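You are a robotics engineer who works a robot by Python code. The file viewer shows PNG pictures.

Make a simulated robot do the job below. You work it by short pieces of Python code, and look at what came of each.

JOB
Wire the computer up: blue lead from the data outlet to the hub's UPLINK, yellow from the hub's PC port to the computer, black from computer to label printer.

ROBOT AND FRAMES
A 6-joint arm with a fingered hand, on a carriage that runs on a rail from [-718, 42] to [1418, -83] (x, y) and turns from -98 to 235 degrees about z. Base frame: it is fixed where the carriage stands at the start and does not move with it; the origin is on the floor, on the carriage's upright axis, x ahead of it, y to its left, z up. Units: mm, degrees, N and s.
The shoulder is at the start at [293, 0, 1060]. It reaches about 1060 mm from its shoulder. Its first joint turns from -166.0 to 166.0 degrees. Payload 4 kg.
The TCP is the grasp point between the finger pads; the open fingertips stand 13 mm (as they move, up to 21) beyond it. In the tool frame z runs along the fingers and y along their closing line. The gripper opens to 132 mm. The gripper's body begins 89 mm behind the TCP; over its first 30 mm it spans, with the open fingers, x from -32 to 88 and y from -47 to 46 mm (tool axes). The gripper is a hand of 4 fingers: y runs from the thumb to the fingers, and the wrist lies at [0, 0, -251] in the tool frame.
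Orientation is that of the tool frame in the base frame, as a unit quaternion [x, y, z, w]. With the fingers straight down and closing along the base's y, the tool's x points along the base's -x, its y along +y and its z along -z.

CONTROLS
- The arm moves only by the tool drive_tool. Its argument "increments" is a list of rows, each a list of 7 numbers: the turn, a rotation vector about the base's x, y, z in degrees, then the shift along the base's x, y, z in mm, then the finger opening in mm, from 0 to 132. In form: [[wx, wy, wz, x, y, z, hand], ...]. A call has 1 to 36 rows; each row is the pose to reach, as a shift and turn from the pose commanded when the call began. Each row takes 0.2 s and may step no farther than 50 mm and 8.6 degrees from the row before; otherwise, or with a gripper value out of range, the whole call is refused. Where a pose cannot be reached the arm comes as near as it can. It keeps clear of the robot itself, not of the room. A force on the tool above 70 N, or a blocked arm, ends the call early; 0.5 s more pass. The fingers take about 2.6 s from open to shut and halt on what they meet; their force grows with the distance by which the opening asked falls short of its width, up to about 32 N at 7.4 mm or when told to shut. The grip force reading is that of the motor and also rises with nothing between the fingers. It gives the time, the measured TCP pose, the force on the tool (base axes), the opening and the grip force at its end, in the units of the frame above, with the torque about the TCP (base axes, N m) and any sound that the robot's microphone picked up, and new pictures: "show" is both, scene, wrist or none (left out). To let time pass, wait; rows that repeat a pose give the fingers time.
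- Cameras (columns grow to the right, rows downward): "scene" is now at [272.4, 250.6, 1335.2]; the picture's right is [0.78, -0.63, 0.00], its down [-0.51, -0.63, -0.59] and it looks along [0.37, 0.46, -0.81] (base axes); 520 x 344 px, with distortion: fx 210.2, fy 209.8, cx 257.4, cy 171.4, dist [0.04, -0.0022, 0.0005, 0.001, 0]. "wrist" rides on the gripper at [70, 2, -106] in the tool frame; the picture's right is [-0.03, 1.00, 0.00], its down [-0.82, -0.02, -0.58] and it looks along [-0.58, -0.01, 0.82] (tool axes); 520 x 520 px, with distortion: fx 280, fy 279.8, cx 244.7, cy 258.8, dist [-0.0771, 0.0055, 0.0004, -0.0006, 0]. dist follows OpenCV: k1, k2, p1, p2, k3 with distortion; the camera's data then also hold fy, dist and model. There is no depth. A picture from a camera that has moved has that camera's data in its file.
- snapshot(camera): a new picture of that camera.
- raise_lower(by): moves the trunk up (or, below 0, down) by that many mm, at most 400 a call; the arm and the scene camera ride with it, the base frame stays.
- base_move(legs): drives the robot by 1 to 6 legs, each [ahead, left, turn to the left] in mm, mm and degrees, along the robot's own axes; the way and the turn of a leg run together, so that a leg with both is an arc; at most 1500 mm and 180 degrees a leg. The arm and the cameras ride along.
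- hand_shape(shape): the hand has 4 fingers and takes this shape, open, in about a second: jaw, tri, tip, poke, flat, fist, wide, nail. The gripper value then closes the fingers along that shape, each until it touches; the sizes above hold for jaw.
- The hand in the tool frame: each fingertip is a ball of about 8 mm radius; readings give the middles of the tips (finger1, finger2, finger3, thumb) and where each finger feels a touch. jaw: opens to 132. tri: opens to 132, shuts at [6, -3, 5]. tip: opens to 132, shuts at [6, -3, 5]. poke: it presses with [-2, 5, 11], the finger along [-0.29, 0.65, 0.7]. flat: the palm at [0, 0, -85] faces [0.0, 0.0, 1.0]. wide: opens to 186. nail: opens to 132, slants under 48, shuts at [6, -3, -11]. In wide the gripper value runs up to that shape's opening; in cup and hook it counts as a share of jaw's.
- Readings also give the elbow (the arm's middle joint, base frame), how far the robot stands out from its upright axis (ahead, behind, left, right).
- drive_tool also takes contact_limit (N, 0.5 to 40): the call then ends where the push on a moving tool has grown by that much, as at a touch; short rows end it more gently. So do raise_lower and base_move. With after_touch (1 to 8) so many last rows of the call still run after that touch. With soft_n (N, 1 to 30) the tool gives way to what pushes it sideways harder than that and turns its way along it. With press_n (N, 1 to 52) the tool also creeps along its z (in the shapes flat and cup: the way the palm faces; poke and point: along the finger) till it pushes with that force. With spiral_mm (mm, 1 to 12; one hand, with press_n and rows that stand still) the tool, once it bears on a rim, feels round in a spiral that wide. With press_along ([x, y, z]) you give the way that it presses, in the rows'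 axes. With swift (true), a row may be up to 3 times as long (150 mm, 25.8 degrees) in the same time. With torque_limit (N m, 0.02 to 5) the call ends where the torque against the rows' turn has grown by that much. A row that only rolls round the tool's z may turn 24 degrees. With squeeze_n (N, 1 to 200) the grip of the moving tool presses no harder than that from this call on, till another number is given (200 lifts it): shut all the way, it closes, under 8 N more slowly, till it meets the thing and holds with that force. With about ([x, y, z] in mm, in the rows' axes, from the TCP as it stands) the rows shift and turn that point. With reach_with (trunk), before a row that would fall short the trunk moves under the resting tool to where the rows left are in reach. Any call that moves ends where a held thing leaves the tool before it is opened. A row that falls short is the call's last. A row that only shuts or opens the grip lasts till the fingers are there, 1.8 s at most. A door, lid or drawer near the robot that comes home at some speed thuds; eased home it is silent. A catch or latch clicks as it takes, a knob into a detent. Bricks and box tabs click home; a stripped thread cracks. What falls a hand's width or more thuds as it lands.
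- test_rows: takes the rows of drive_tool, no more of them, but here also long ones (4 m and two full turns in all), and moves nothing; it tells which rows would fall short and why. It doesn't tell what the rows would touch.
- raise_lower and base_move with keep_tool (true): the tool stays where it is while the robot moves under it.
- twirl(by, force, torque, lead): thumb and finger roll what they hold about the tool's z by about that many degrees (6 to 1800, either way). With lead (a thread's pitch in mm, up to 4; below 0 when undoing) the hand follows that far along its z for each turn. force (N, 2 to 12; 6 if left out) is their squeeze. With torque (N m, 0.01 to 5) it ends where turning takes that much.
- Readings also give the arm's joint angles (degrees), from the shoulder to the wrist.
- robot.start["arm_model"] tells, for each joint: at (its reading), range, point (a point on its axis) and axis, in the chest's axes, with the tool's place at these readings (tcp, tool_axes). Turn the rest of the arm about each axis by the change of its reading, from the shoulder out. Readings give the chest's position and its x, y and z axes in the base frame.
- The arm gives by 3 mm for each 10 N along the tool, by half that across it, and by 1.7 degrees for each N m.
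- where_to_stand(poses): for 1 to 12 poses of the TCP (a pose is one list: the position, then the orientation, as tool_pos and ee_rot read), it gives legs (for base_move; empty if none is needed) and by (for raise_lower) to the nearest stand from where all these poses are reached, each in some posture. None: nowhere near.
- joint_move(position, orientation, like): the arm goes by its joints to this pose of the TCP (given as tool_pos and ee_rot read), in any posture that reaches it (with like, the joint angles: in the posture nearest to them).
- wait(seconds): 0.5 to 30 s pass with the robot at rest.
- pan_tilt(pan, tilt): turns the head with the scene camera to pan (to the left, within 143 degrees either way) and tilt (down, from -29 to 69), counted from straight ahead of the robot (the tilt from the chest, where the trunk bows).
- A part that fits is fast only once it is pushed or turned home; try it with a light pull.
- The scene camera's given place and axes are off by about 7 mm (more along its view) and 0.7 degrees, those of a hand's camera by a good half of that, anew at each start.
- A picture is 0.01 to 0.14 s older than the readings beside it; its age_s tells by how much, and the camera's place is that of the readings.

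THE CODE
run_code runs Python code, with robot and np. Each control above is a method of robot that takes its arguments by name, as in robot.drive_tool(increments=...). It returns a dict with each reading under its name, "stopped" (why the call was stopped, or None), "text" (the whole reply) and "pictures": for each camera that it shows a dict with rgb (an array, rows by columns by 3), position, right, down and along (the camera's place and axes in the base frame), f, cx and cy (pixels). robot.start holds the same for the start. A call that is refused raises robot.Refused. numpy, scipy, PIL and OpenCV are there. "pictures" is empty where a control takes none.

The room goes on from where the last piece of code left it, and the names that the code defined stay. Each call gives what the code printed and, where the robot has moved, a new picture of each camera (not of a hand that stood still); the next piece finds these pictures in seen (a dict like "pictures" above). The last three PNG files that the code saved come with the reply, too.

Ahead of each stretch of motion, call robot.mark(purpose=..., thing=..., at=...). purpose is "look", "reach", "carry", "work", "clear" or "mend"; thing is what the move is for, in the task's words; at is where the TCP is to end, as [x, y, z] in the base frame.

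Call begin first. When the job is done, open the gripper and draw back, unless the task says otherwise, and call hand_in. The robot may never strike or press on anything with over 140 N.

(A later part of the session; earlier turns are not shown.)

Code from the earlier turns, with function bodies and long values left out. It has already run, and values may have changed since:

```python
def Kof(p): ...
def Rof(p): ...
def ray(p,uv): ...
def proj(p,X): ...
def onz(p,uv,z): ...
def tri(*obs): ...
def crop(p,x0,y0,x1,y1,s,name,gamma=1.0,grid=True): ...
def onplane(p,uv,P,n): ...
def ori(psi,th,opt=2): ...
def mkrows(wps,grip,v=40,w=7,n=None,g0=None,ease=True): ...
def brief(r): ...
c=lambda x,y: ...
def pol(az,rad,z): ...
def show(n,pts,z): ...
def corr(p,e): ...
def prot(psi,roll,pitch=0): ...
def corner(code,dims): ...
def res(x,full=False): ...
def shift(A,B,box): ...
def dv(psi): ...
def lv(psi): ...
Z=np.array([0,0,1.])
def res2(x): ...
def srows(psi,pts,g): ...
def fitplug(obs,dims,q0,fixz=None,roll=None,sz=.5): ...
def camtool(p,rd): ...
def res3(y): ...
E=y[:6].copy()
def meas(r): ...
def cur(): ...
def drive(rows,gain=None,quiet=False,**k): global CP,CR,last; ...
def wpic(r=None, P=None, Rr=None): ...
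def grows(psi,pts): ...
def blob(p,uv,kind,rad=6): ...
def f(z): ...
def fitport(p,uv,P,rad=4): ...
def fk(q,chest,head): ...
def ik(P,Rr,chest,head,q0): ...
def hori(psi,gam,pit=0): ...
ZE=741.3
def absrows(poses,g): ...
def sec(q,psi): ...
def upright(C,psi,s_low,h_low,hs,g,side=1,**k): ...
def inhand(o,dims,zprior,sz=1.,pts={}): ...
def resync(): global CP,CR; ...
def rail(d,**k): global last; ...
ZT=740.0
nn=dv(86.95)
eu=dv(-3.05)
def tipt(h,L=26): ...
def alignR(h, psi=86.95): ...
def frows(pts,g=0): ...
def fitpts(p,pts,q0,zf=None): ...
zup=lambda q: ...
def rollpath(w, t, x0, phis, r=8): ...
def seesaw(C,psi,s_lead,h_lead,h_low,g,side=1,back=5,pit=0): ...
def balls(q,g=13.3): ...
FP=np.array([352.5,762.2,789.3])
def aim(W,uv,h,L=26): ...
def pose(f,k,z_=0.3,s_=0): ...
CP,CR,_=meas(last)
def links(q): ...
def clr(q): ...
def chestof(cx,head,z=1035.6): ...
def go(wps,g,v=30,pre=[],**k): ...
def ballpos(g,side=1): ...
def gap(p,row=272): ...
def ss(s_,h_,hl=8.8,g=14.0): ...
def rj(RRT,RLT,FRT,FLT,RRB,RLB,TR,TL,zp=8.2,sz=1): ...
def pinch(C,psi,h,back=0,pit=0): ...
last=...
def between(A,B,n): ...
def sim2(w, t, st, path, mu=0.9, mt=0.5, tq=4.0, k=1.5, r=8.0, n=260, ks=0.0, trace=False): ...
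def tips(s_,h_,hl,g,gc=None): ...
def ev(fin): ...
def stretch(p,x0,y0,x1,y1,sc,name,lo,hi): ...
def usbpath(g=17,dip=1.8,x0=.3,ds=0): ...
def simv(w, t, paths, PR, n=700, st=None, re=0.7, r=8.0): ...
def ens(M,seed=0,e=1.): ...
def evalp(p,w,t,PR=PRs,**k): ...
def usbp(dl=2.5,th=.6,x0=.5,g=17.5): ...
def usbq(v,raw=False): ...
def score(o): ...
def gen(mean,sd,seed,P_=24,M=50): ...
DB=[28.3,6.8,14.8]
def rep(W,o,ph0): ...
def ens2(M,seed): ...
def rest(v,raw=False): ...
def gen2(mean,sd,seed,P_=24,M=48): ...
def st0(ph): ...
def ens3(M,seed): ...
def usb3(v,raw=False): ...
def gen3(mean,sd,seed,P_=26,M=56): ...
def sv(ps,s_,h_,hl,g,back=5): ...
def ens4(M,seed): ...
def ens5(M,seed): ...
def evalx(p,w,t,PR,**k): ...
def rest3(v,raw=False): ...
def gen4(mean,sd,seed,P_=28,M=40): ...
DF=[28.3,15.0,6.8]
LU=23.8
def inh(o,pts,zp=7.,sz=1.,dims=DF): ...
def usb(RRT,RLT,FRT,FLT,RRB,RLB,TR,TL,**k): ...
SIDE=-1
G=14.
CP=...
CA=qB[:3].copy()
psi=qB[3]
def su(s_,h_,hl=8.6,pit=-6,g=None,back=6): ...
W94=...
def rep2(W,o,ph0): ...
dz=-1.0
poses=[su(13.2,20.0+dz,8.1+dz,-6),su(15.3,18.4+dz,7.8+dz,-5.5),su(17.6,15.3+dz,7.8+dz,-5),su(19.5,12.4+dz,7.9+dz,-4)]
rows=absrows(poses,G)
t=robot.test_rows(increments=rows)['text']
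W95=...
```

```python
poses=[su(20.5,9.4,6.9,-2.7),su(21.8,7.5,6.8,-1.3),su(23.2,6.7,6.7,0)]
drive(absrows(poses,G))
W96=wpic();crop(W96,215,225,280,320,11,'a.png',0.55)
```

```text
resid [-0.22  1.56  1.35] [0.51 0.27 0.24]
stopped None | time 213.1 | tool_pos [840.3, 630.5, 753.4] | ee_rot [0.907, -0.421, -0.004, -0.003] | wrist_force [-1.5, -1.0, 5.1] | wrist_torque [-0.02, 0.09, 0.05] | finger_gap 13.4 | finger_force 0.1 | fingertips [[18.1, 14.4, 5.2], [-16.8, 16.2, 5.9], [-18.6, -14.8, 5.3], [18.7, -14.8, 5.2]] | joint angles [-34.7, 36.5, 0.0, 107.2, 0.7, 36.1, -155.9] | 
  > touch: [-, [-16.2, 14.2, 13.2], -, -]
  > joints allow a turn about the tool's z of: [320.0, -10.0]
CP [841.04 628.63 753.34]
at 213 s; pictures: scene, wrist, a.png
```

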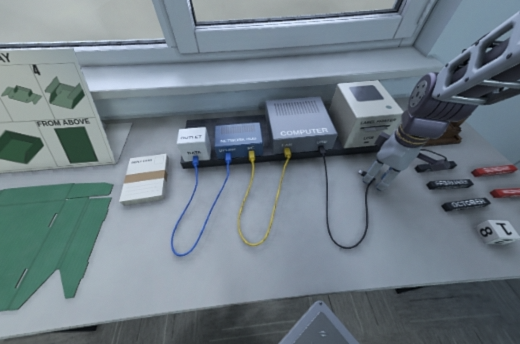

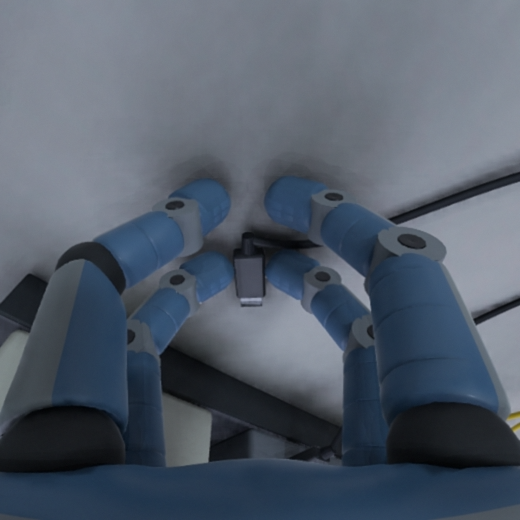

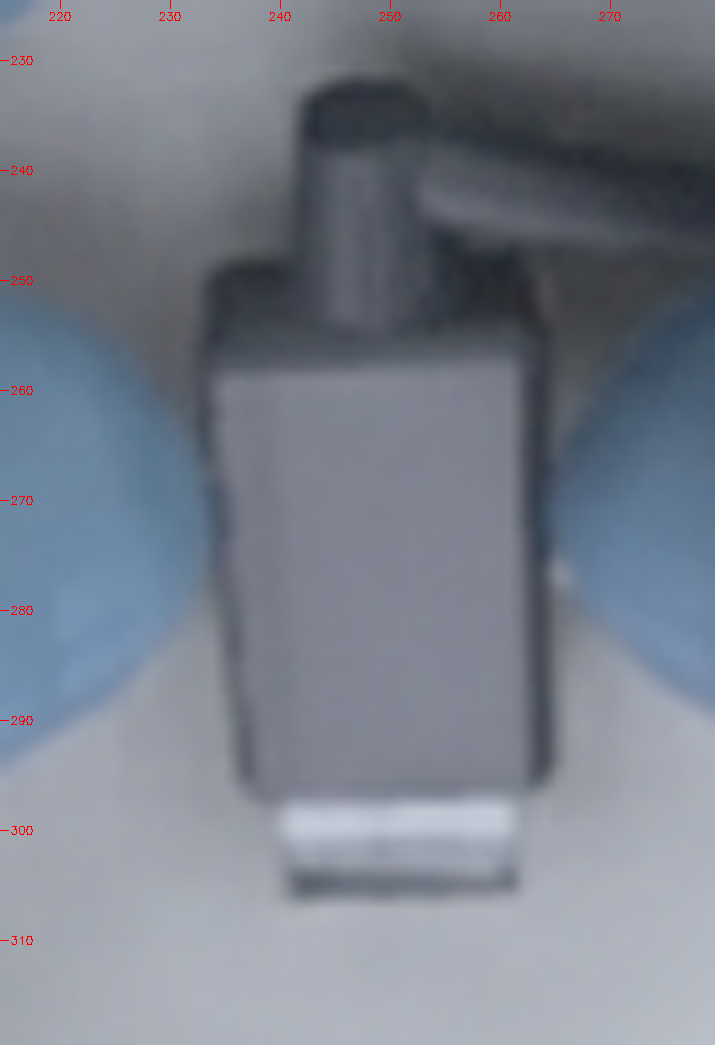

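```python
robot.mark(purpose='reach',thing='black lead, printer plug',at=[float(v) for v in CP])
drive([[0,0,0,0,0,.4,0],[0,0,0,0,0,.4,0]],squeeze_n=22)
W97=wpic();crop(W97,215,225,280,320,11,'a.png',0.55)
```

```text
resid [-0.07  2.33  0.48] [ 0.26 -0.02  0.17]
stopped None | time 214.1 | tool_pos [840.6, 631.0, 753.3] | ee_rot [0.907, -0.421, -0.002, -0.003] | wrist_force [1.0, 0.8, 2.5] | wrist_torque [-0.02, -0.01, -0.01] | finger_gap 1.1 | finger_force 21.9 | fingertips [[18.0, 7.2, 4.7], [-18.2, 14.5, 4.2], [-17.7, -13.5, 4.0], [17.8, -5.8, 5.5]] | joint angles [-34.8, 36.5, 0.0, 107.2, 0.3, 36.0, -155.5] | 
  > touch: [-, [-19.5, 8.8, 6.0], [-17.7, -8.0, 7.0], -]
  > joints allow a turn about the tool's z of: [320.0, -10.0]
CP [841.02 629.21 753.86]
at 214 s; pictures: scene, wrist, a.png
```

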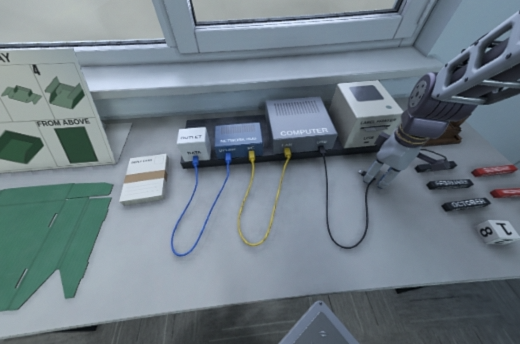

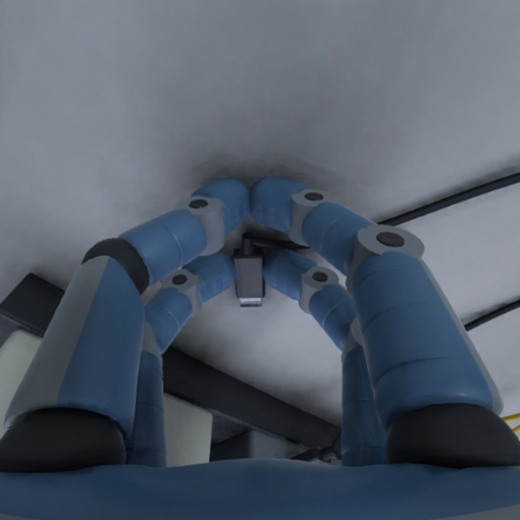

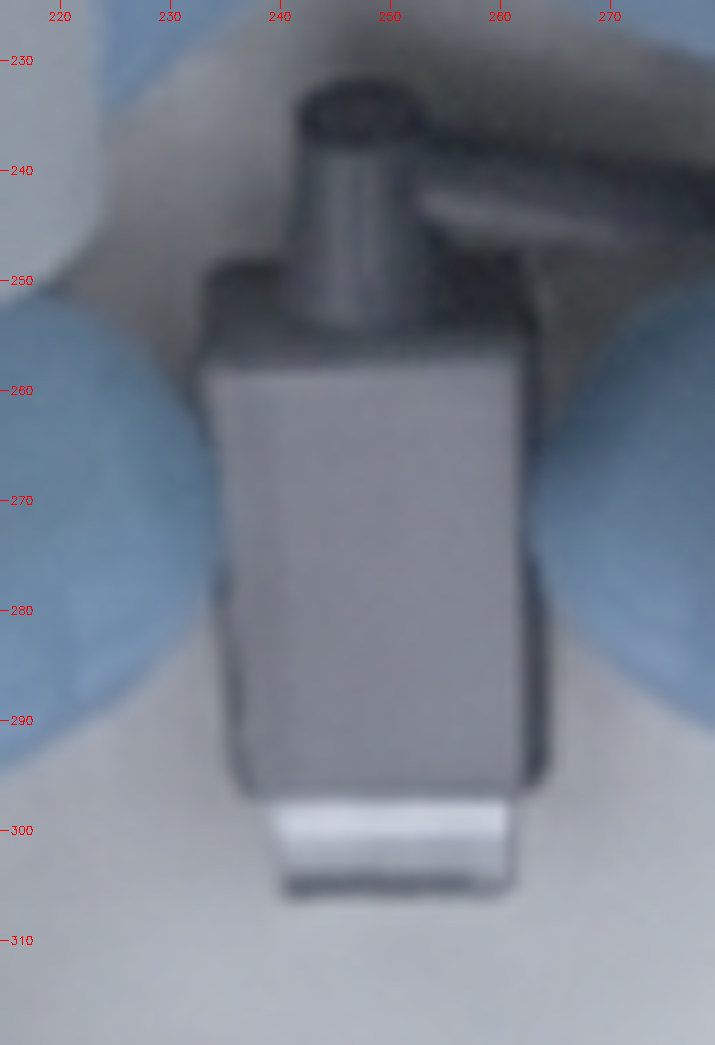

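```python
HB=usb((232.3,258),(263.8,256.7),(236,297.5),(264.7,296.3),(233.3,248.3),(262,247.3),(240,306),(261.3,305.7))
Ri=alignR(HB);print(np.degrees((Ri*hori(86.95,0).inv()).as_rotvec()),tipt(HB,LU))
Pp=np.array([849.5,735.7,788.3])
T=Pp-14*nn-Ri.apply(tipt(HB,LU));print(T)
robot.mark(purpose='carry',thing='black lead, second plug to the printer USB port',at=[float(v) for v in T])
drive([[0,0,0,0,0,3,0],[0,0,0,0,0,8,0]],squeeze_n=26)
W98=wpic();crop(W98,215,225,280,320,11,'a.png',0.55)
```

```text
in hand: centre [-21.58  -0.88   7.77] yaw,roll,pitch [ 1.51  0.2  -6.12] rms 0.75
[ 6.11 -0.45 -1.5 ] [-45.23  -0.25  10.31]
[844.84 675.81 793.72]
resid [-1.01 -1.1  -0.84] [ 0.18 -0.01  0.12]
stopped None | time 214.9 | tool_pos [839.9, 627.0, 761.3] | ee_rot [0.907, -0.421, -0.002, -0.003] | wrist_force [-0.4, -0.2, -0.3] | wrist_torque [0.0, 0.01, -0.01] | finger_gap 2.3 | finger_force 26.2 | fingertips [[18.0, 5.6, 4.2], [-18.1, 9.6, 4.1], [-17.6, -9.9, 3.6], [17.9, -3.7, 3.9]] | joint angles [-34.7, 35.7, 0.0, 107.5, 0.3, 36.5, -155.4] | 
  > touch: [-, [-16.8, 8.2, 12.1], [-15.0, -7.4, 11.6], -]
  > joints allow a turn about the tool's z of: [320.0, -10.0]
CP [840.77 628.93 761.65]
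at 215 s; pictures: scene, wrist, a.png
```

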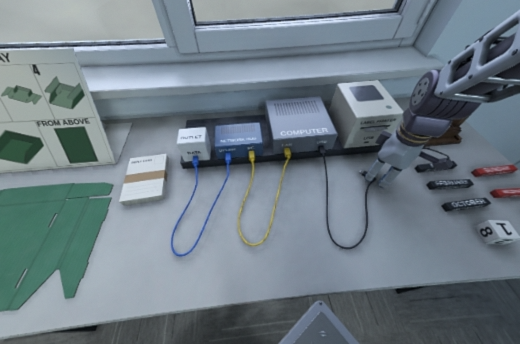

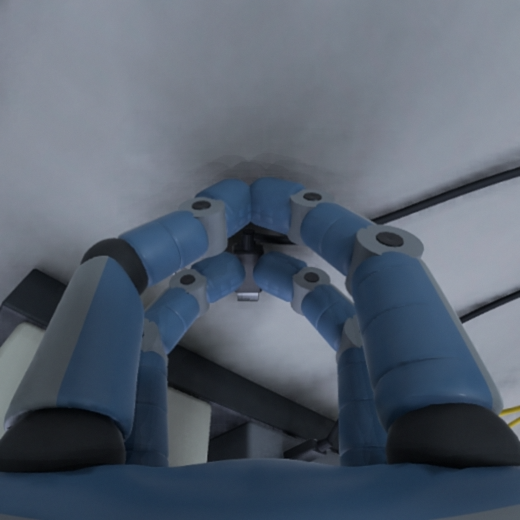

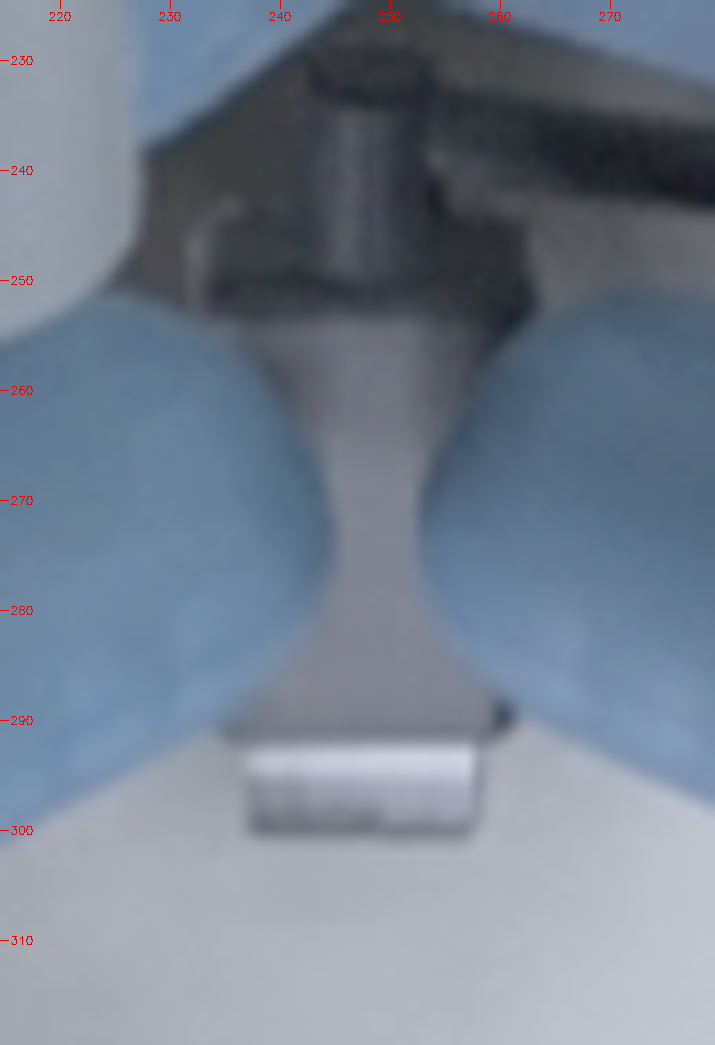

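```python
robot.mark(purpose='mend',thing='black lead, printer plug: it slid out of the pinch',at=[float(v) for v in CP+12*Z])
drive([[0,0,0,0,0,5,25],[0,0,0,0,0,12,25]])
W99=wpic();crop(W99,190,200,310,320,7,'a.png',0.55)
```

```text
resid [-0.2  -0.28  0.32] [ 0.13 -0.01  0.08]
stopped None | time 215.8 | tool_pos [840.3, 628.9, 773.5] | ee_rot [0.907, -0.421, -0.002, -0.003] | wrist_force [-0.2, 0.5, 0.4] | wrist_torque [0.04, 0.02, -0.01] | finger_gap 24.2 | finger_force 0.1 | fingertips [[17.8, 18.2, 5.1], [-18.0, 21.2, 6.9], [-17.5, -21.6, 5.4], [18.3, -20.3, 5.0]] | joint angles [-34.8, 34.5, 0.0, 107.2, 0.3, 38.0, -155.3] | 
  > joints allow a turn about the tool's z of: [320.0, -10.0]
CP [840.72 628.86 773.73]
at 216 s; pictures: scene, wrist, a.png
```

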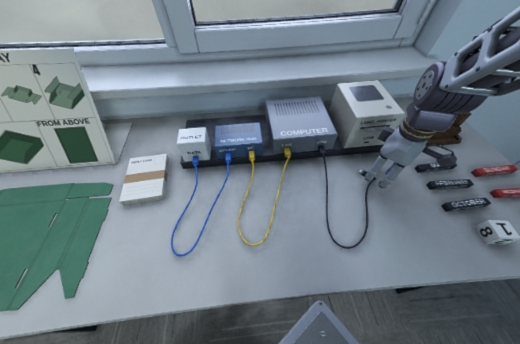

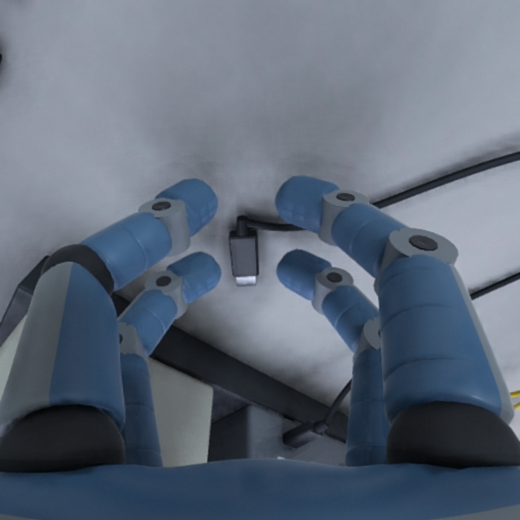

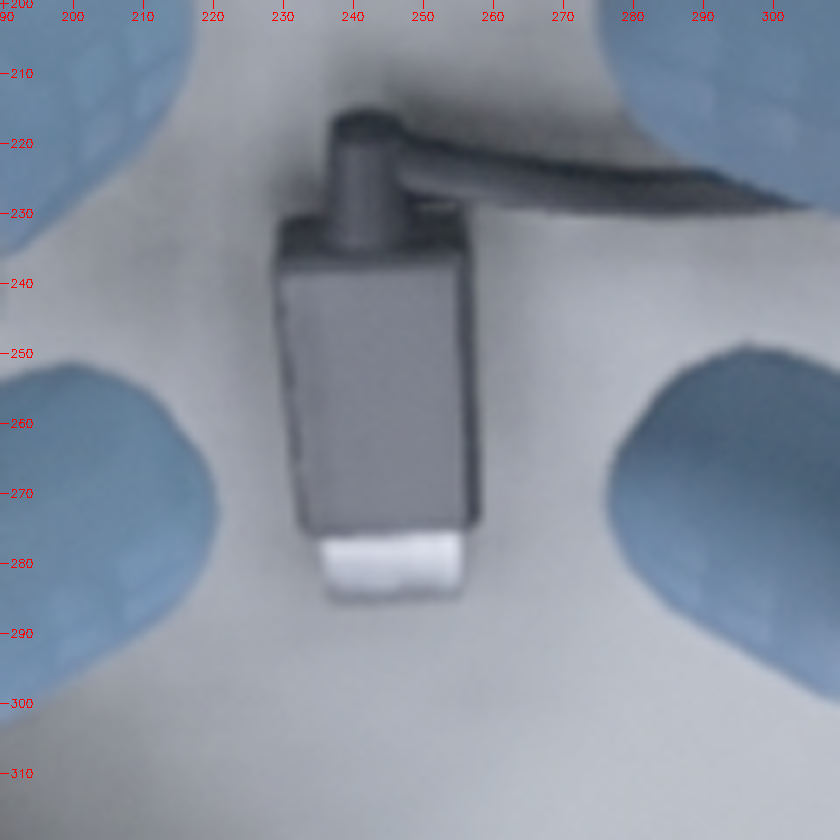

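```python
oF=dict(RRT=(228.5,237.8),RLT=(256.8,236.5),FRT=(232.3,276.3),FLT=(258.3,275),RRB=(229.3,230.3),RLB=(255.5,228.5))
qF=fitplug([(W99,oF)],DF,[826,646,745,132,0,0]);qF=fitplug([(W99,oF)],DF,qF,ZT+4.5,None)
robot.mark(purpose='reach',thing='black lead, printer plug',at=[float(v) for v in pinch(qF[:3],qF[3],8,6)[0]])
r_=robot.hand_shape(shape='nail');print(r_['text'])
drive([[0,0,0,0,0,0,26]]);print(last['text'])
W100=wpic();crop(W100,170,170,330,330,6,'a.png',0.55)
```

```text
fit [828.7  648.67 746.2  131.71  -1.05  -4.56] rms 0.47
fit [827.81 649.77 744.4  131.8   -1.07  -1.31] rms 0.76
time: 216.7
tool_pos: [840.3, 628.9, 773.5]
ee_rot: [0.907, -0.421, -0.002, -0.003]
wrist_force: [0.3, 0.1, 0.5]
wrist_torque: [-0.03, 0.01, -0.01]
finger_gap: 124.0
finger_force: 0.2
shape: nail
fingertips: [[18.5, 73.0, 5.9], [-18.1, 71.8, 5.8], [-17.9, -73.0, 6.7], [18.2, -72.9, 5.5]]
joint angles: [-34.8, 34.5, 0.0, 107.2, 0.3, 38.0, -155.3]
elbow: [730.1, 385.4, 1295.1]
trunk travel left (down, up): [-282.0, 346.0]
robot x, y, heading: [336.2, -18.1, 30.1]
stands out: [1122.0, 1120.0, 858.0, 902.0]
chest position: [613.4, 139.4, 968.0]
chest axes: [[0.8636, 0.5042, 0.0], [-0.5042, 0.8636, 0.0], [0.0, 0.0, 1.0]]
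head pan, tilt: [50.8, 53.8]
resid [-0.2  -0.21  0.19] [ 0.09 -0.01  0.06]
stopped None | time 219.5 | tool_pos [840.3, 628.9, 773.5] | ee_rot [0.907, -0.421, -0.002, -0.003] | wrist_force [0.1, 0.8, 0.5] | wrist_torque [0.01, 0.02, -0.02] | finger_gap 25.4 | finger_force 0.1 | fingertips [[18.4, 20.4, -11.5], [-18.3, 20.0, -10.5], [-17.3, -20.2, -10.6], [18.1, -21.1, -10.3]] | joint angles [-34.8, 34.5, 0.0, 107.2, 0.3, 38.0, -155.3] | 
  > mean force: [0.06, 0.01, -0.04]
  > joints allow a turn about the tool's z of: [320.0, -10.0]
CP [840.67 628.81 773.78]
time: 219.5
tool_pos: [840.3, 628.9, 773.5]
ee_rot: [0.907, -0.421, -0.002, -0.003]
wrist_force: [0.1, 0.8, 0.5]
mean force: [0.06, 0.01, -0.04]
wrist_torque: [0.01, 0.02, -0.02]
finger_gap: 25.4
finger_force: 0.1
shape: nail
fingertips: [[18.4, 20.4, -11.5], [-18.3, 20.0, -10.5], [-17.3, -20.2, -10.6], [18.1, -21.1, -10.3]]
joint angles: [-34.8, 34.5, 0.0, 107.2, 0.3, 38.0, -155.3]
elbow: [730.1, 385.4, 1295.1]
joints allow a turn about the tool's z of: [320.0, -10.0]
trunk travel left (down, up): [-282.0, 346.0]
robot x, y, heading: [336.2, -18.1, 30.1]
stands out: [1122.0, 1120.0, 858.0, 902.0]
chest position: [613.4, 139.5, 968.0]
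chest axes: [[0.8636, 0.5042, 0.0], [-0.5042, 0.8636, 0.0], [0.0, 0.0, 1.0]]
head pan, tilt: [50.8, 53.8]
at 219 s; pictures: scene, wrist, a.png
```

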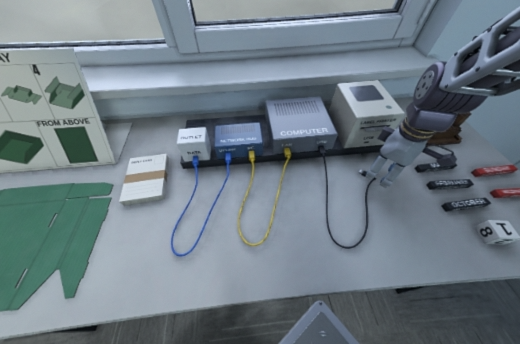

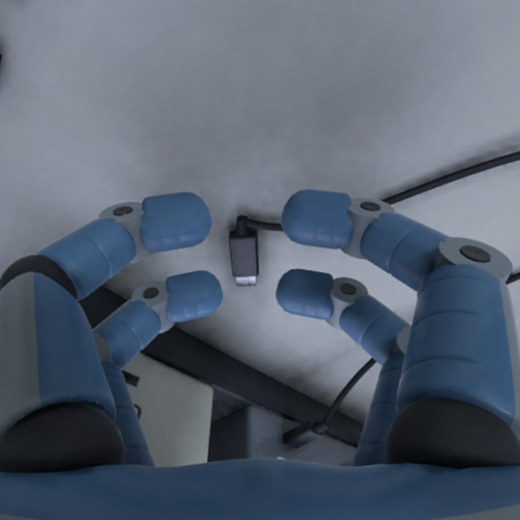

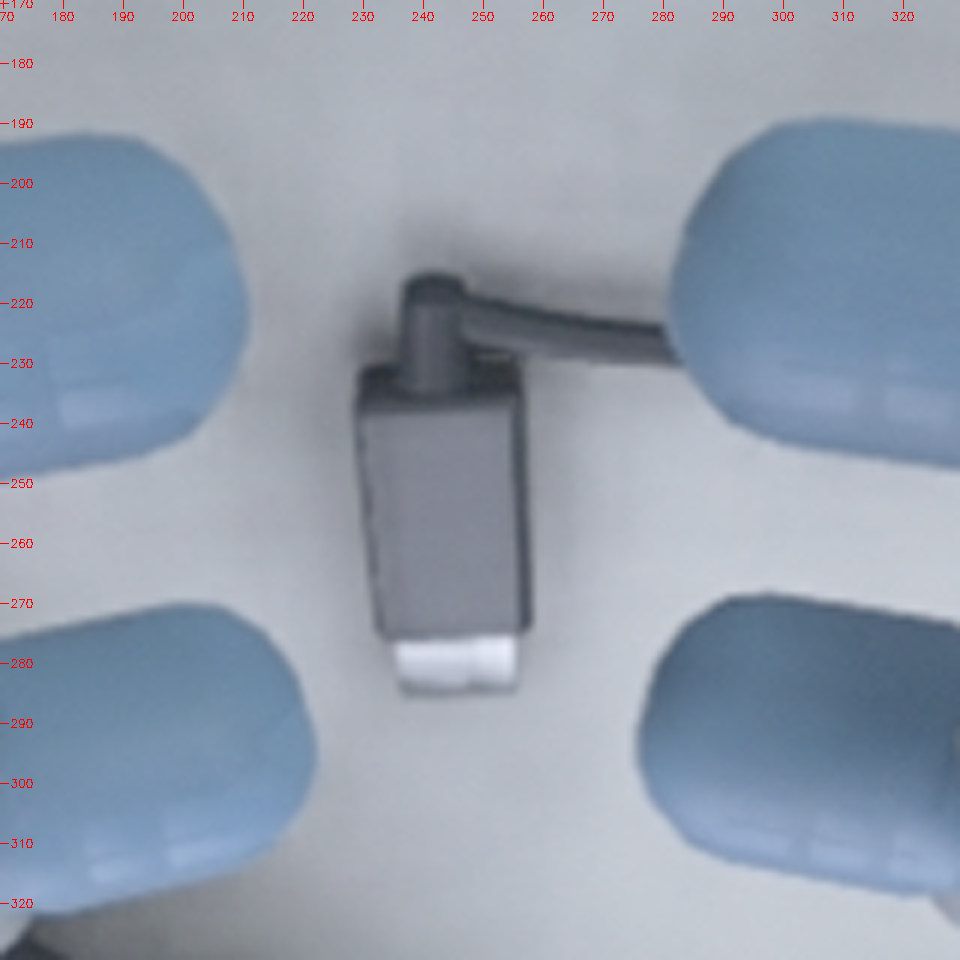

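```python
CF=np.array([828.2,649.2,745]);psi=131.8
def npinch(C,ps,h,back,pit=0):
    Rr=hori(ps,0,pit);return np.r_[C[:2],ZE+h]-back*dv(ps)-Rr.apply([-18,0,-10.6]),Rr
Pn,Rn=npinch(CF,psi,11.5,5.5);print(Pn)
ps=between(cur(),(Pn,Rn),4);ps=[(np.r_[Pn[:2],ps[0][0][2]],Rn),ps[1],ps[2],ps[3]];ps=[(np.r_[Pn[:2],p_[2]],Rn) for p_,_ in ps]
drive(absrows(ps,26))
W101=wpic();crop(W101,190,220,310,340,7,'a.png',0.55)
```

```text
[843.86 631.68 742.2 ]
resid [-0.27  0.4  -0.85] [ 0.   -0.   -0.06]
stopped None | time 220.7 | tool_pos [843.5, 632.3, 741.0] | ee_rot [0.913, -0.409, 0.0, 0.0] | wrist_force [-0.5, -0.7, -0.3] | wrist_torque [0.0, 0.0, 0.0] | finger_gap 25.4 | finger_force 0.1 | fingertips [[18.1, 20.7, -11.6], [-18.4, 21.0, -11.0], [-18.1, -20.7, -11.0], [18.1, -21.1, -10.3]] | joint angles [-34.7, 38.4, 0.0, 106.3, 0.1, 35.5, -156.8] | 
  > joints allow a turn about the tool's z of: [330.0, -10.0]
CP [843.8  631.78 741.99]
at 221 s; pictures: scene, wrist, a.png
```

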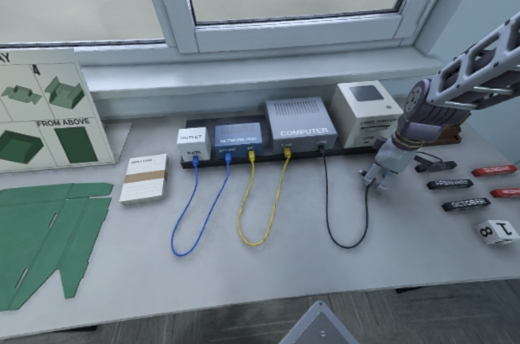

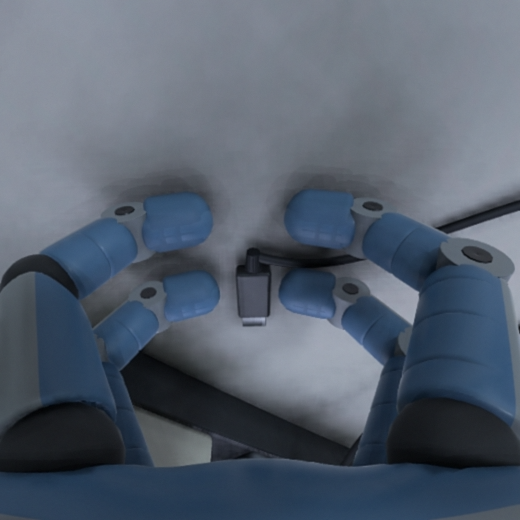

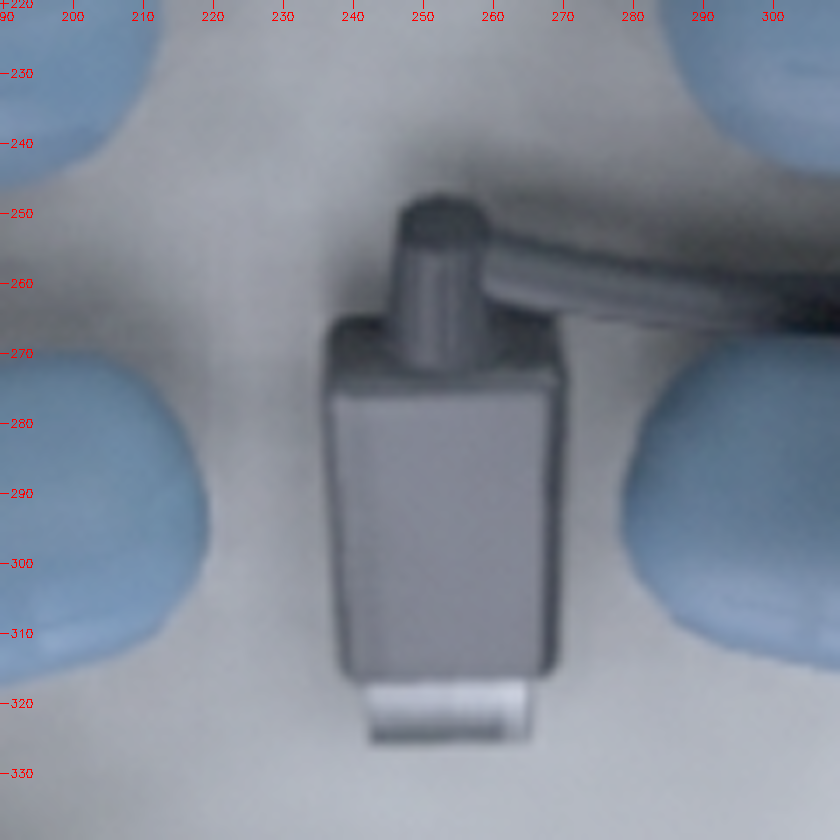

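```python
qF=fitplug([(W101,dict(RRT=(235.7,276),RLT=(270.7,275.5),FRT=(238,316.7),FLT=(269.3,316.3),RRB=(236.5,264.8),RLB=(269.3,264.5))),(W99,oF)],DF,qF)
d_=2.0*lv(psi)
drive([[0,0,0,float(d_[0]),float(d_[1]),-1.,26],[0,0,0,float(d_[0]),float(d_[1]),-1.,26]],press_n=3,show='none')
drive([[0,0,0,0,0,0,0]],press_n=3,squeeze_n=5);print(last['text'])
W102=wpic();crop(W102,210,235,290,335,10,'a.png',0.55)
```

```text
fit [829.61 646.77 749.17 131.93   0.23  -6.05] rms 0.92
stopped None | time 221.6 | tool_pos [841.7, 632.0, 737.7] | ee_rot [0.913, -0.409, 0.0, 0.0] | wrist_force [-0.1, -0.3, -0.2] | wrist_torque [0.03, -0.01, 0.04] | finger_gap 25.4 | finger_force 0.1 | fingertips [[18.1, 20.7, -11.6], [-18.4, 21.0, -11.0], [-18.1, -20.7, -11.0], [18.1, -21.1, -10.3]] | joint angles [-34.8, 38.5, 0.0, 106.6, 0.0, 35.0, -156.7] | 
  > joints allow a turn about the tool's z of: [330.0, -10.0]
CP [841.7 632.  737.7]
stopped None | time 224.2 | tool_pos [843.0, 631.9, 737.1] | ee_rot [0.912, -0.41, 0.001, 0.001] | wrist_force [0.6, -0.2, 2.5] | wrist_torque [-0.01, 0.0, 0.01] | finger_gap 4.2 | finger_force 5.3 | fingertips [[18.0, 3.6, -11.2], [-17.8, 13.6, -11.1], [-18.3, -13.6, -10.5], [17.9, -8.1, -11.2]] | joint angles [-34.8, 38.7, 0.0, 106.6, 0.0, 34.8, -156.6] | 
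  > touch: [-, [-17.6, 8.5, -10.9], [-17.5, -7.3, -10.8], -]
  > joints allow a turn about the tool's z of: [330.0, -10.0]
CP [842.77 631.55 736.96]
time: 224.2
tool_pos: [843.0, 631.9, 737.1]
ee_rot: [0.912, -0.41, 0.001, 0.001]
wrist_force: [0.6, -0.2, 2.5]
wrist_torque: [-0.01, 0.0, 0.01]
finger_gap: 4.2
finger_force: 5.3
shape: nail
fingertips: [[18.0, 3.6, -11.2], [-17.8, 13.6, -11.1], [-18.3, -13.6, -10.5], [17.9, -8.1, -11.2]]
touch: [-, [-17.6, 8.5, -10.9], [-17.5, -7.3, -10.8], -]
joint angles: [-34.8, 38.7, 0.0, 106.6, 0.0, 34.8, -156.6]
elbow: [737.7, 410.8, 1273.5]
joints allow a turn about the tool's z of: [330.0, -10.0]
trunk travel left (down, up): [-282.0, 346.0]
robot x, y, heading: [336.2, -18.1, 30.1]
stands out: [1122.0, 1120.0, 858.0, 902.0]
chest position: [613.4, 139.4, 968.0]
chest axes: [[0.8636, 0.5042, 0.0001], [-0.5042, 0.8636, 0.0], [0.0, -0.0001, 1.0]]
head pan, tilt: [50.8, 53.8]
at 224 s; pictures: scene, wrist, a.png
```

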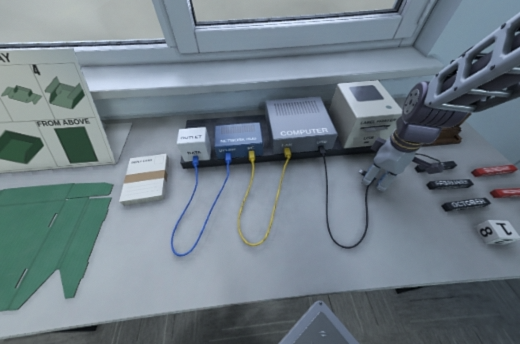

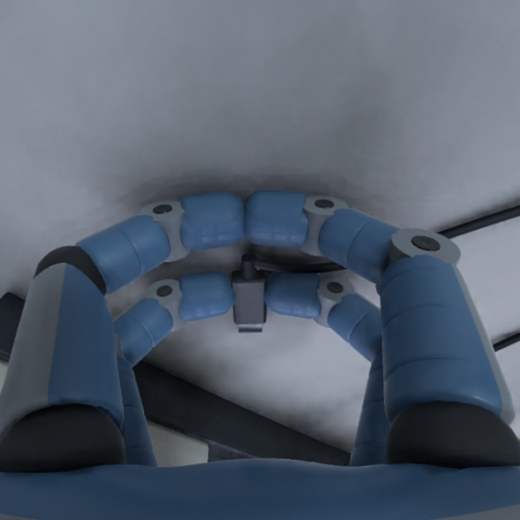

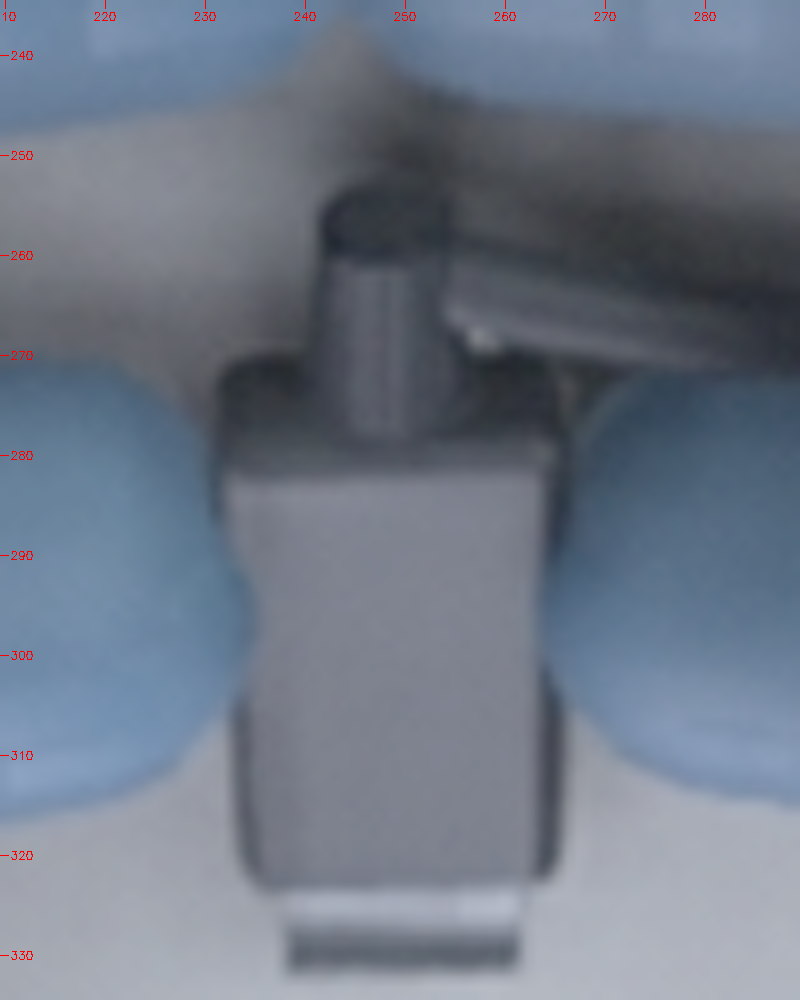

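```python
drive([[0,0,0,0,0,0,0]]*3,squeeze_n=20);
W103=wpic();crop(W103,210,235,290,335,10,'a.png',0.55)
tz=[l for l in last['text'].split('\n') if l.startswith('touch')];print(tz)
```

```text
stopped stopped in row 3: the held thing left the tool; the commanded pose is now the measured one | time 225.4 | tool_pos [842.9, 631.9, 736.8] | ee_rot [0.912, -0.41, 0.0, 0.0] | wrist_force [0.6, 0.3, 0.5] | wrist_torque [-0.01, -0.01, 0.0] | finger_gap 3.7 | finger_force 19.8 | fingertips [[17.2, 3.0, -11.7], [-18.0, 12.9, -11.7], [-17.9, -14.1, -12.1], [18.1, -7.2, -12.0]] | joint angles [-34.7, 38.7, 0.0, 106.6, 0.1, 34.8, -156.7] | 
  > mean force: [0.08, -0.23, 2.5]
  > touch: [-, [-19.3, 7.6, -8.2], [-18.0, -7.9, -7.9], -]
  > joints allow a turn about the tool's z of: [330.0, -10.0]
  > stopped in row 3: the held thing left the tool; the commanded pose is now the measured one
CP [842.67 631.69 736.7 ]
['touch: [-, [-19.3, 7.6, -8.2], [-18.0, -7.9, -7.9], -]']
at 225 s; pictures: scene, wrist, a.png
```

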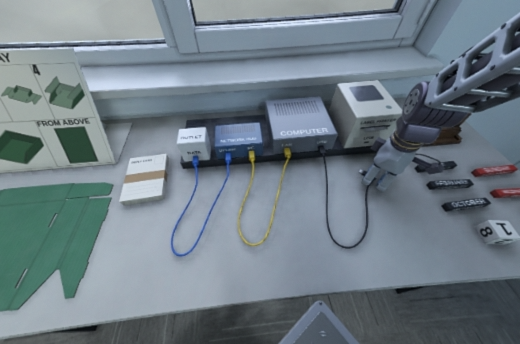

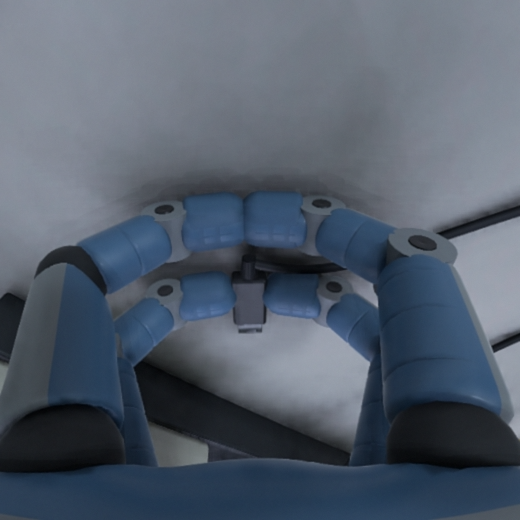

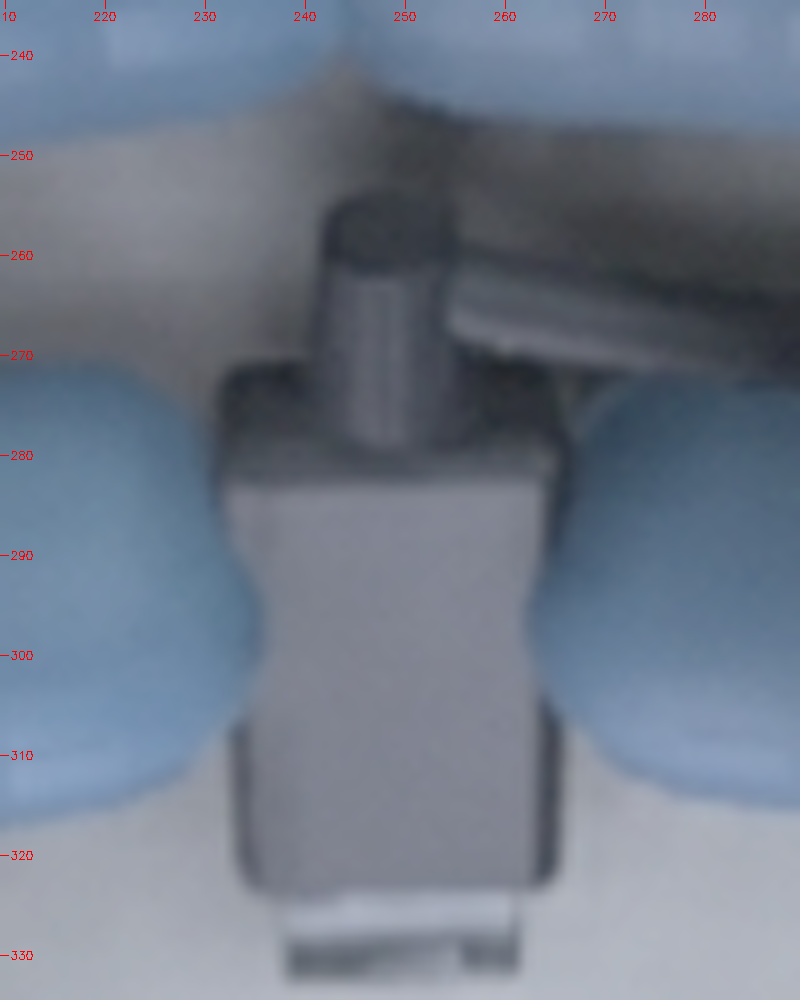

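```python
robot.mark(purpose='carry',thing='black lead, second plug to the printer USB port',at=[845.,676.,779.])
drive([[0,0,0,0,0,3,0],[0,0,0,0,0,9,0]]);print(last['text'])
W104=wpic();crop(W104,210,235,290,345,10,'a.png',0.55)
```

```text
resid [ 0.13 -0.56  0.5 ] [0.   0.   0.15]
stopped None | time 226.2 | tool_pos [842.6, 631.0, 746.0] | ee_rot [0.913, -0.409, 0.0, 0.0] | wrist_force [0.5, -1.0, -0.2] | wrist_torque [0.01, -0.01, 0.02] | finger_gap 3.7 | finger_force 19.9 | fingertips [[17.2, 3.0, -11.7], [-18.0, 12.9, -11.7], [-17.9, -14.1, -12.1], [18.1, -7.2, -12.0]] | joint angles [-34.7, 37.7, 0.0, 106.6, 0.0, 35.8, -156.7] | 
  > touch: [-, [-19.5, 8.0, -7.7], [-17.8, -7.8, -8.4], -]
  > joints allow a turn about the tool's z of: [330.0, -10.0]
CP [842.7  631.55 745.83]
time: 226.2
tool_pos: [842.6, 631.0, 746.0]
ee_rot: [0.913, -0.409, 0.0, 0.0]
wrist_force: [0.5, -1.0, -0.2]
wrist_torque: [0.01, -0.01, 0.02]
finger_gap: 3.7
finger_force: 19.9
shape: nail
fingertips: [[17.2, 3.0, -11.7], [-18.0, 12.9, -11.7], [-17.9, -14.1, -12.1], [18.1, -7.2, -12.0]]
touch: [-, [-19.5, 8.0, -7.7], [-17.8, -7.8, -8.4], -]
joint angles: [-34.7, 37.7, 0.0, 106.6, 0.0, 35.8, -156.7]
elbow: [735.3, 400.5, 1277.7]
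joints allow a turn about the tool's z of: [330.0, -10.0]
trunk travel left (down, up): [-282.0, 346.0]
robot x, y, heading: [336.2, -18.1, 30.1]
stands out: [1122.0, 1120.0, 858.0, 902.0]
chest position: [613.4, 139.5, 968.0]
chest axes: [[0.8636, 0.5042, 0.0], [-0.5042, 0.8636, 0.0], [0.0, 0.0, 1.0]]
head pan, tilt: [50.8, 53.8]
at 226 s; pictures: scene, wrist, a.png
```

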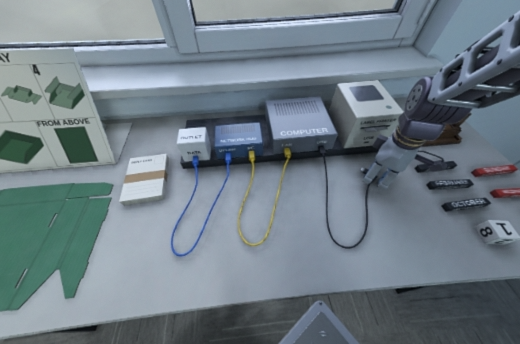

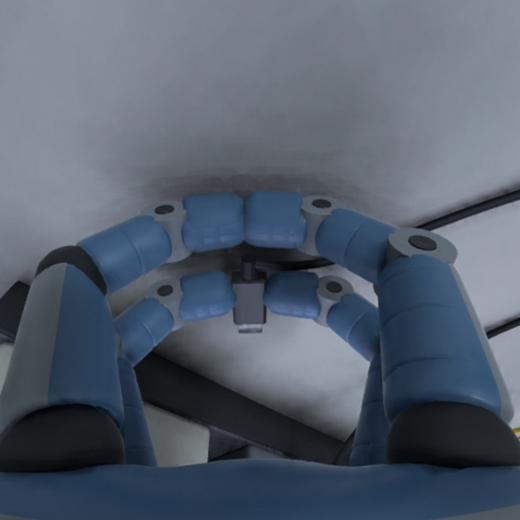

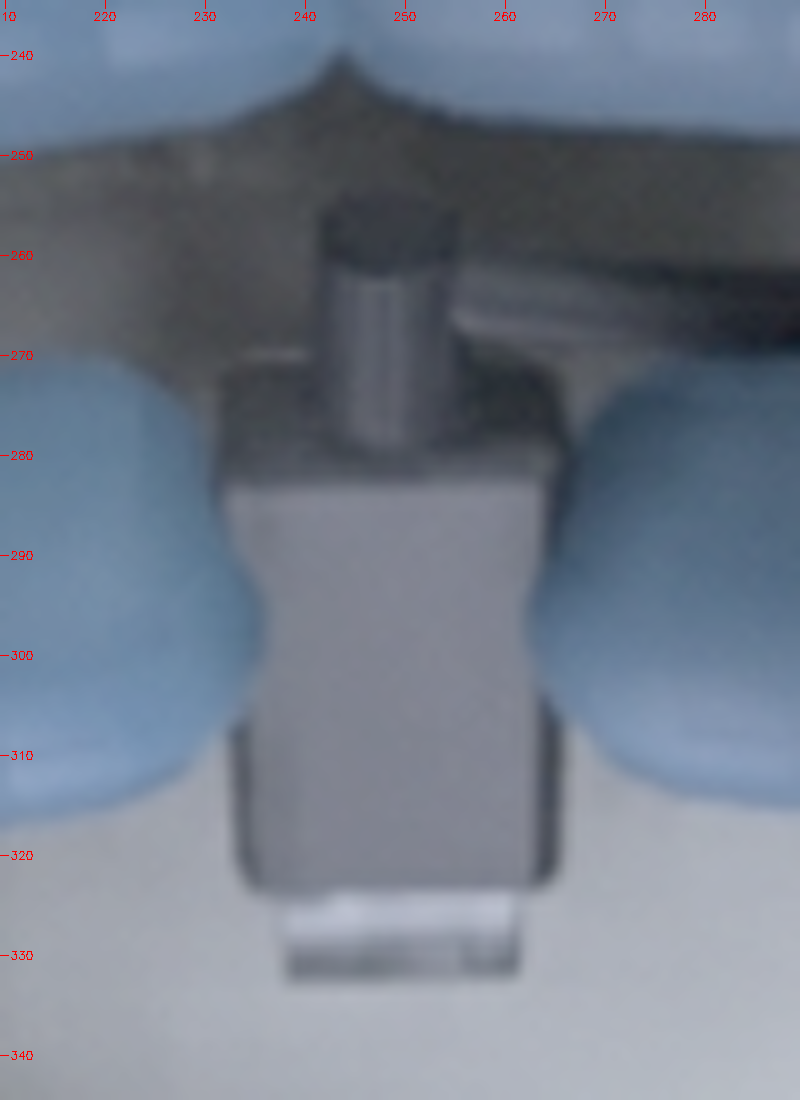

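```python
HB=usb((230.7,283),(266.3,282.5),(233.3,324),(265.7,323.5),(231.5,270.5),(265,270.3),(238,332.5),(261.5,332.3),zp=-8.8)
Ri=alignR(HB);print(np.degrees((Ri*hori(86.95,0).inv()).as_rotvec()),tipt(HB,LU))
Pp=np.array([849.5,735.7,788.3])
T=Pp-14*nn-Ri.apply(tipt(HB,LU));print(T)
Tf=T+23.7*nn
for nm,pt in dict(palm=(-32,0,-89),palm2=(-32,0,-105),box=(-65,0,-119),finger=(-28,0,-68)).items():
    X=Tf+Ri.apply(pt);print(nm,'before the face',round(-(X-FP)@nn,1),'z',round(X[2],1))
robot.mark(purpose='carry',thing='black lead, second plug to the printer USB port',at=[float(v) for v in T])
if -12<HB[5]<-2:
    go([(CP+[0,0,14],CR),(T-24*nn+1*Z,hori(98,0,4)),(T-8*nn,Ri),(T,Ri)],0,v=22)
    W105=wpic();crop(W105,210,250,290,365,9,'a.png',0.7)
```

```text
in hand: centre [-22.29  -1.2   -9.88] yaw,roll,pitch [ 0.19  0.67 -4.59] rms 0.81
[ 4.55 -0.9  -0.16] [-46.02  -1.12  -7.97]
[845.22 676.62 776.65]
palm before the face 10.8 z 867.9
palm2 before the face 12.1 z 883.9
box before the face -19.7 z 900.5
finger before the face 13.1 z 846.7
resid [ 0.39  0.5  -0.15] [-0.11  0.06 -0.19]
stopped None | time 228.5 | tool_pos [845.1, 675.9, 775.8] | ee_rot [-0.685, 0.727, 0.023, 0.032] | wrist_force [0.0, 0.5, 0.6] | wrist_torque [0.0, 0.0, 0.01] | finger_gap 3.7 | finger_force 19.9 | fingertips [[17.2, 3.0, -11.7], [-18.0, 12.9, -11.7], [-17.9, -14.1, -12.1], [18.1, -7.2, -12.0]] | joint angles [-36.0, 37.0, 0.0, 101.6, 1.7, 37.0, -111.7] | 
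  > touch: [-, [-19.0, 7.8, -8.1], [-18.6, -8.0, -7.7], -]
  > joints allow a turn about the tool's z of: [280.0, -60.0]
CP [845.31 676.74 776.62]
at 229 s; pictures: scene, wrist, a.png
```

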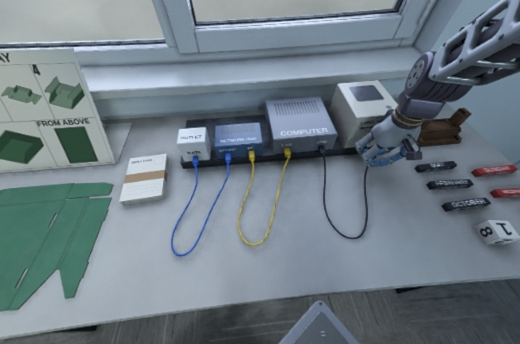

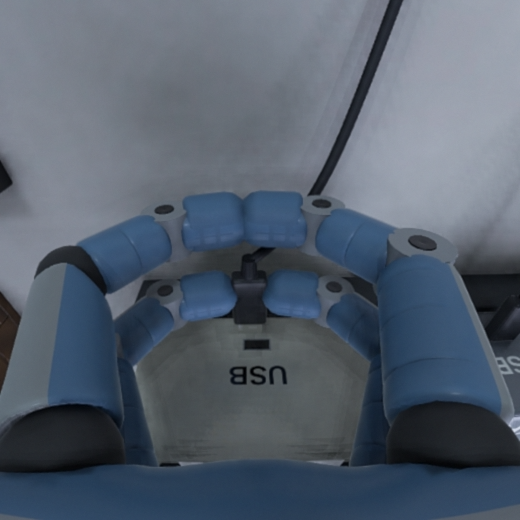

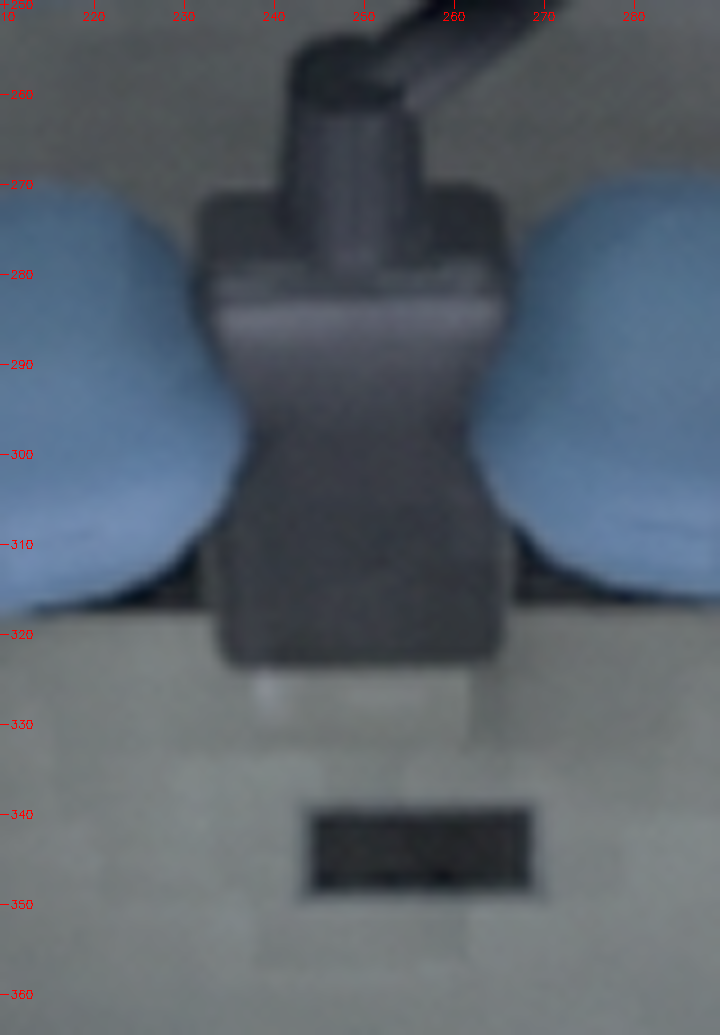

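```python
f_,s_,z_=aim(W105,(256.3,344.0),HB,LU)
for uv in[(244,339.5),(268.6,339.3),(243.8,348.6),(268.9,348.5)]:print(onplane(corr(W105,E),uv,FP,nn))
print(np.degrees((alignR(HB)*CR.inv()).as_rotvec()))
robot.mark(purpose='work',thing='black lead into the printer USB port',at=[float(v) for v in CP+(f_+9.7)*nn+s_*eu+z_*Z])
if abs(s_)<6 and abs(z_)<3.5 and 11<f_<17:
    drive(frows([(4.5,s_*.6,z_*.6),(9,s_,z_),(f_-2.5,s_,z_)]),contact_limit=5)
    W106=wpic();crop(W106,220,300,280,350,15,'a.png',0.7)
```

```text
port [846.23 735.89 787.94] tip [848.9  721.85 788.24] ahead,right,up 13.881973218537464 -3.418612492559023 -0.2942757768287265
[853.02 735.53 784.95]
[839.3  736.26 785.02]
[853.08 735.53 790.74]
[839.46 736.25 790.87]
[ 0.03 -0.02  0.06]
stopped stopped in row 3: the force on the tool changed by as much as was asked; the commanded pose now lies on the row's line, as far along as the tool got | time 230.0 | tool_pos [840.8, 685.4, 774.0] | ee_rot [-0.686, 0.727, 0.023, 0.032] | wrist_force [-0.4, -0.4, 0.2] | wrist_torque [0.0, 0.0, 0.03] | finger_gap 3.5 | finger_force 19.7 | fingertips [[17.2, 3.0, -11.7], [-18.0, 12.9, -11.7], [-18.2, -13.0, -11.6], [18.1, -7.2, -12.0]] | joint angles [-36.7, 37.9, 0.0, 100.2, 1.6, 37.5, -111.0] | 
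  > touch: [-, [-18.3, 8.8, -9.4], [-17.3, -7.9, -9.2], -]
  > joints allow a turn about the tool's z of: [280.0, -60.0]
  > stopped in row 3: the force on the tool changed by as much as was asked; the commanded pose now lies on the row's line, as far along as the tool got
CP [841.2  685.42 774.66]
at 230 s; pictures: scene, wrist, a.png
```

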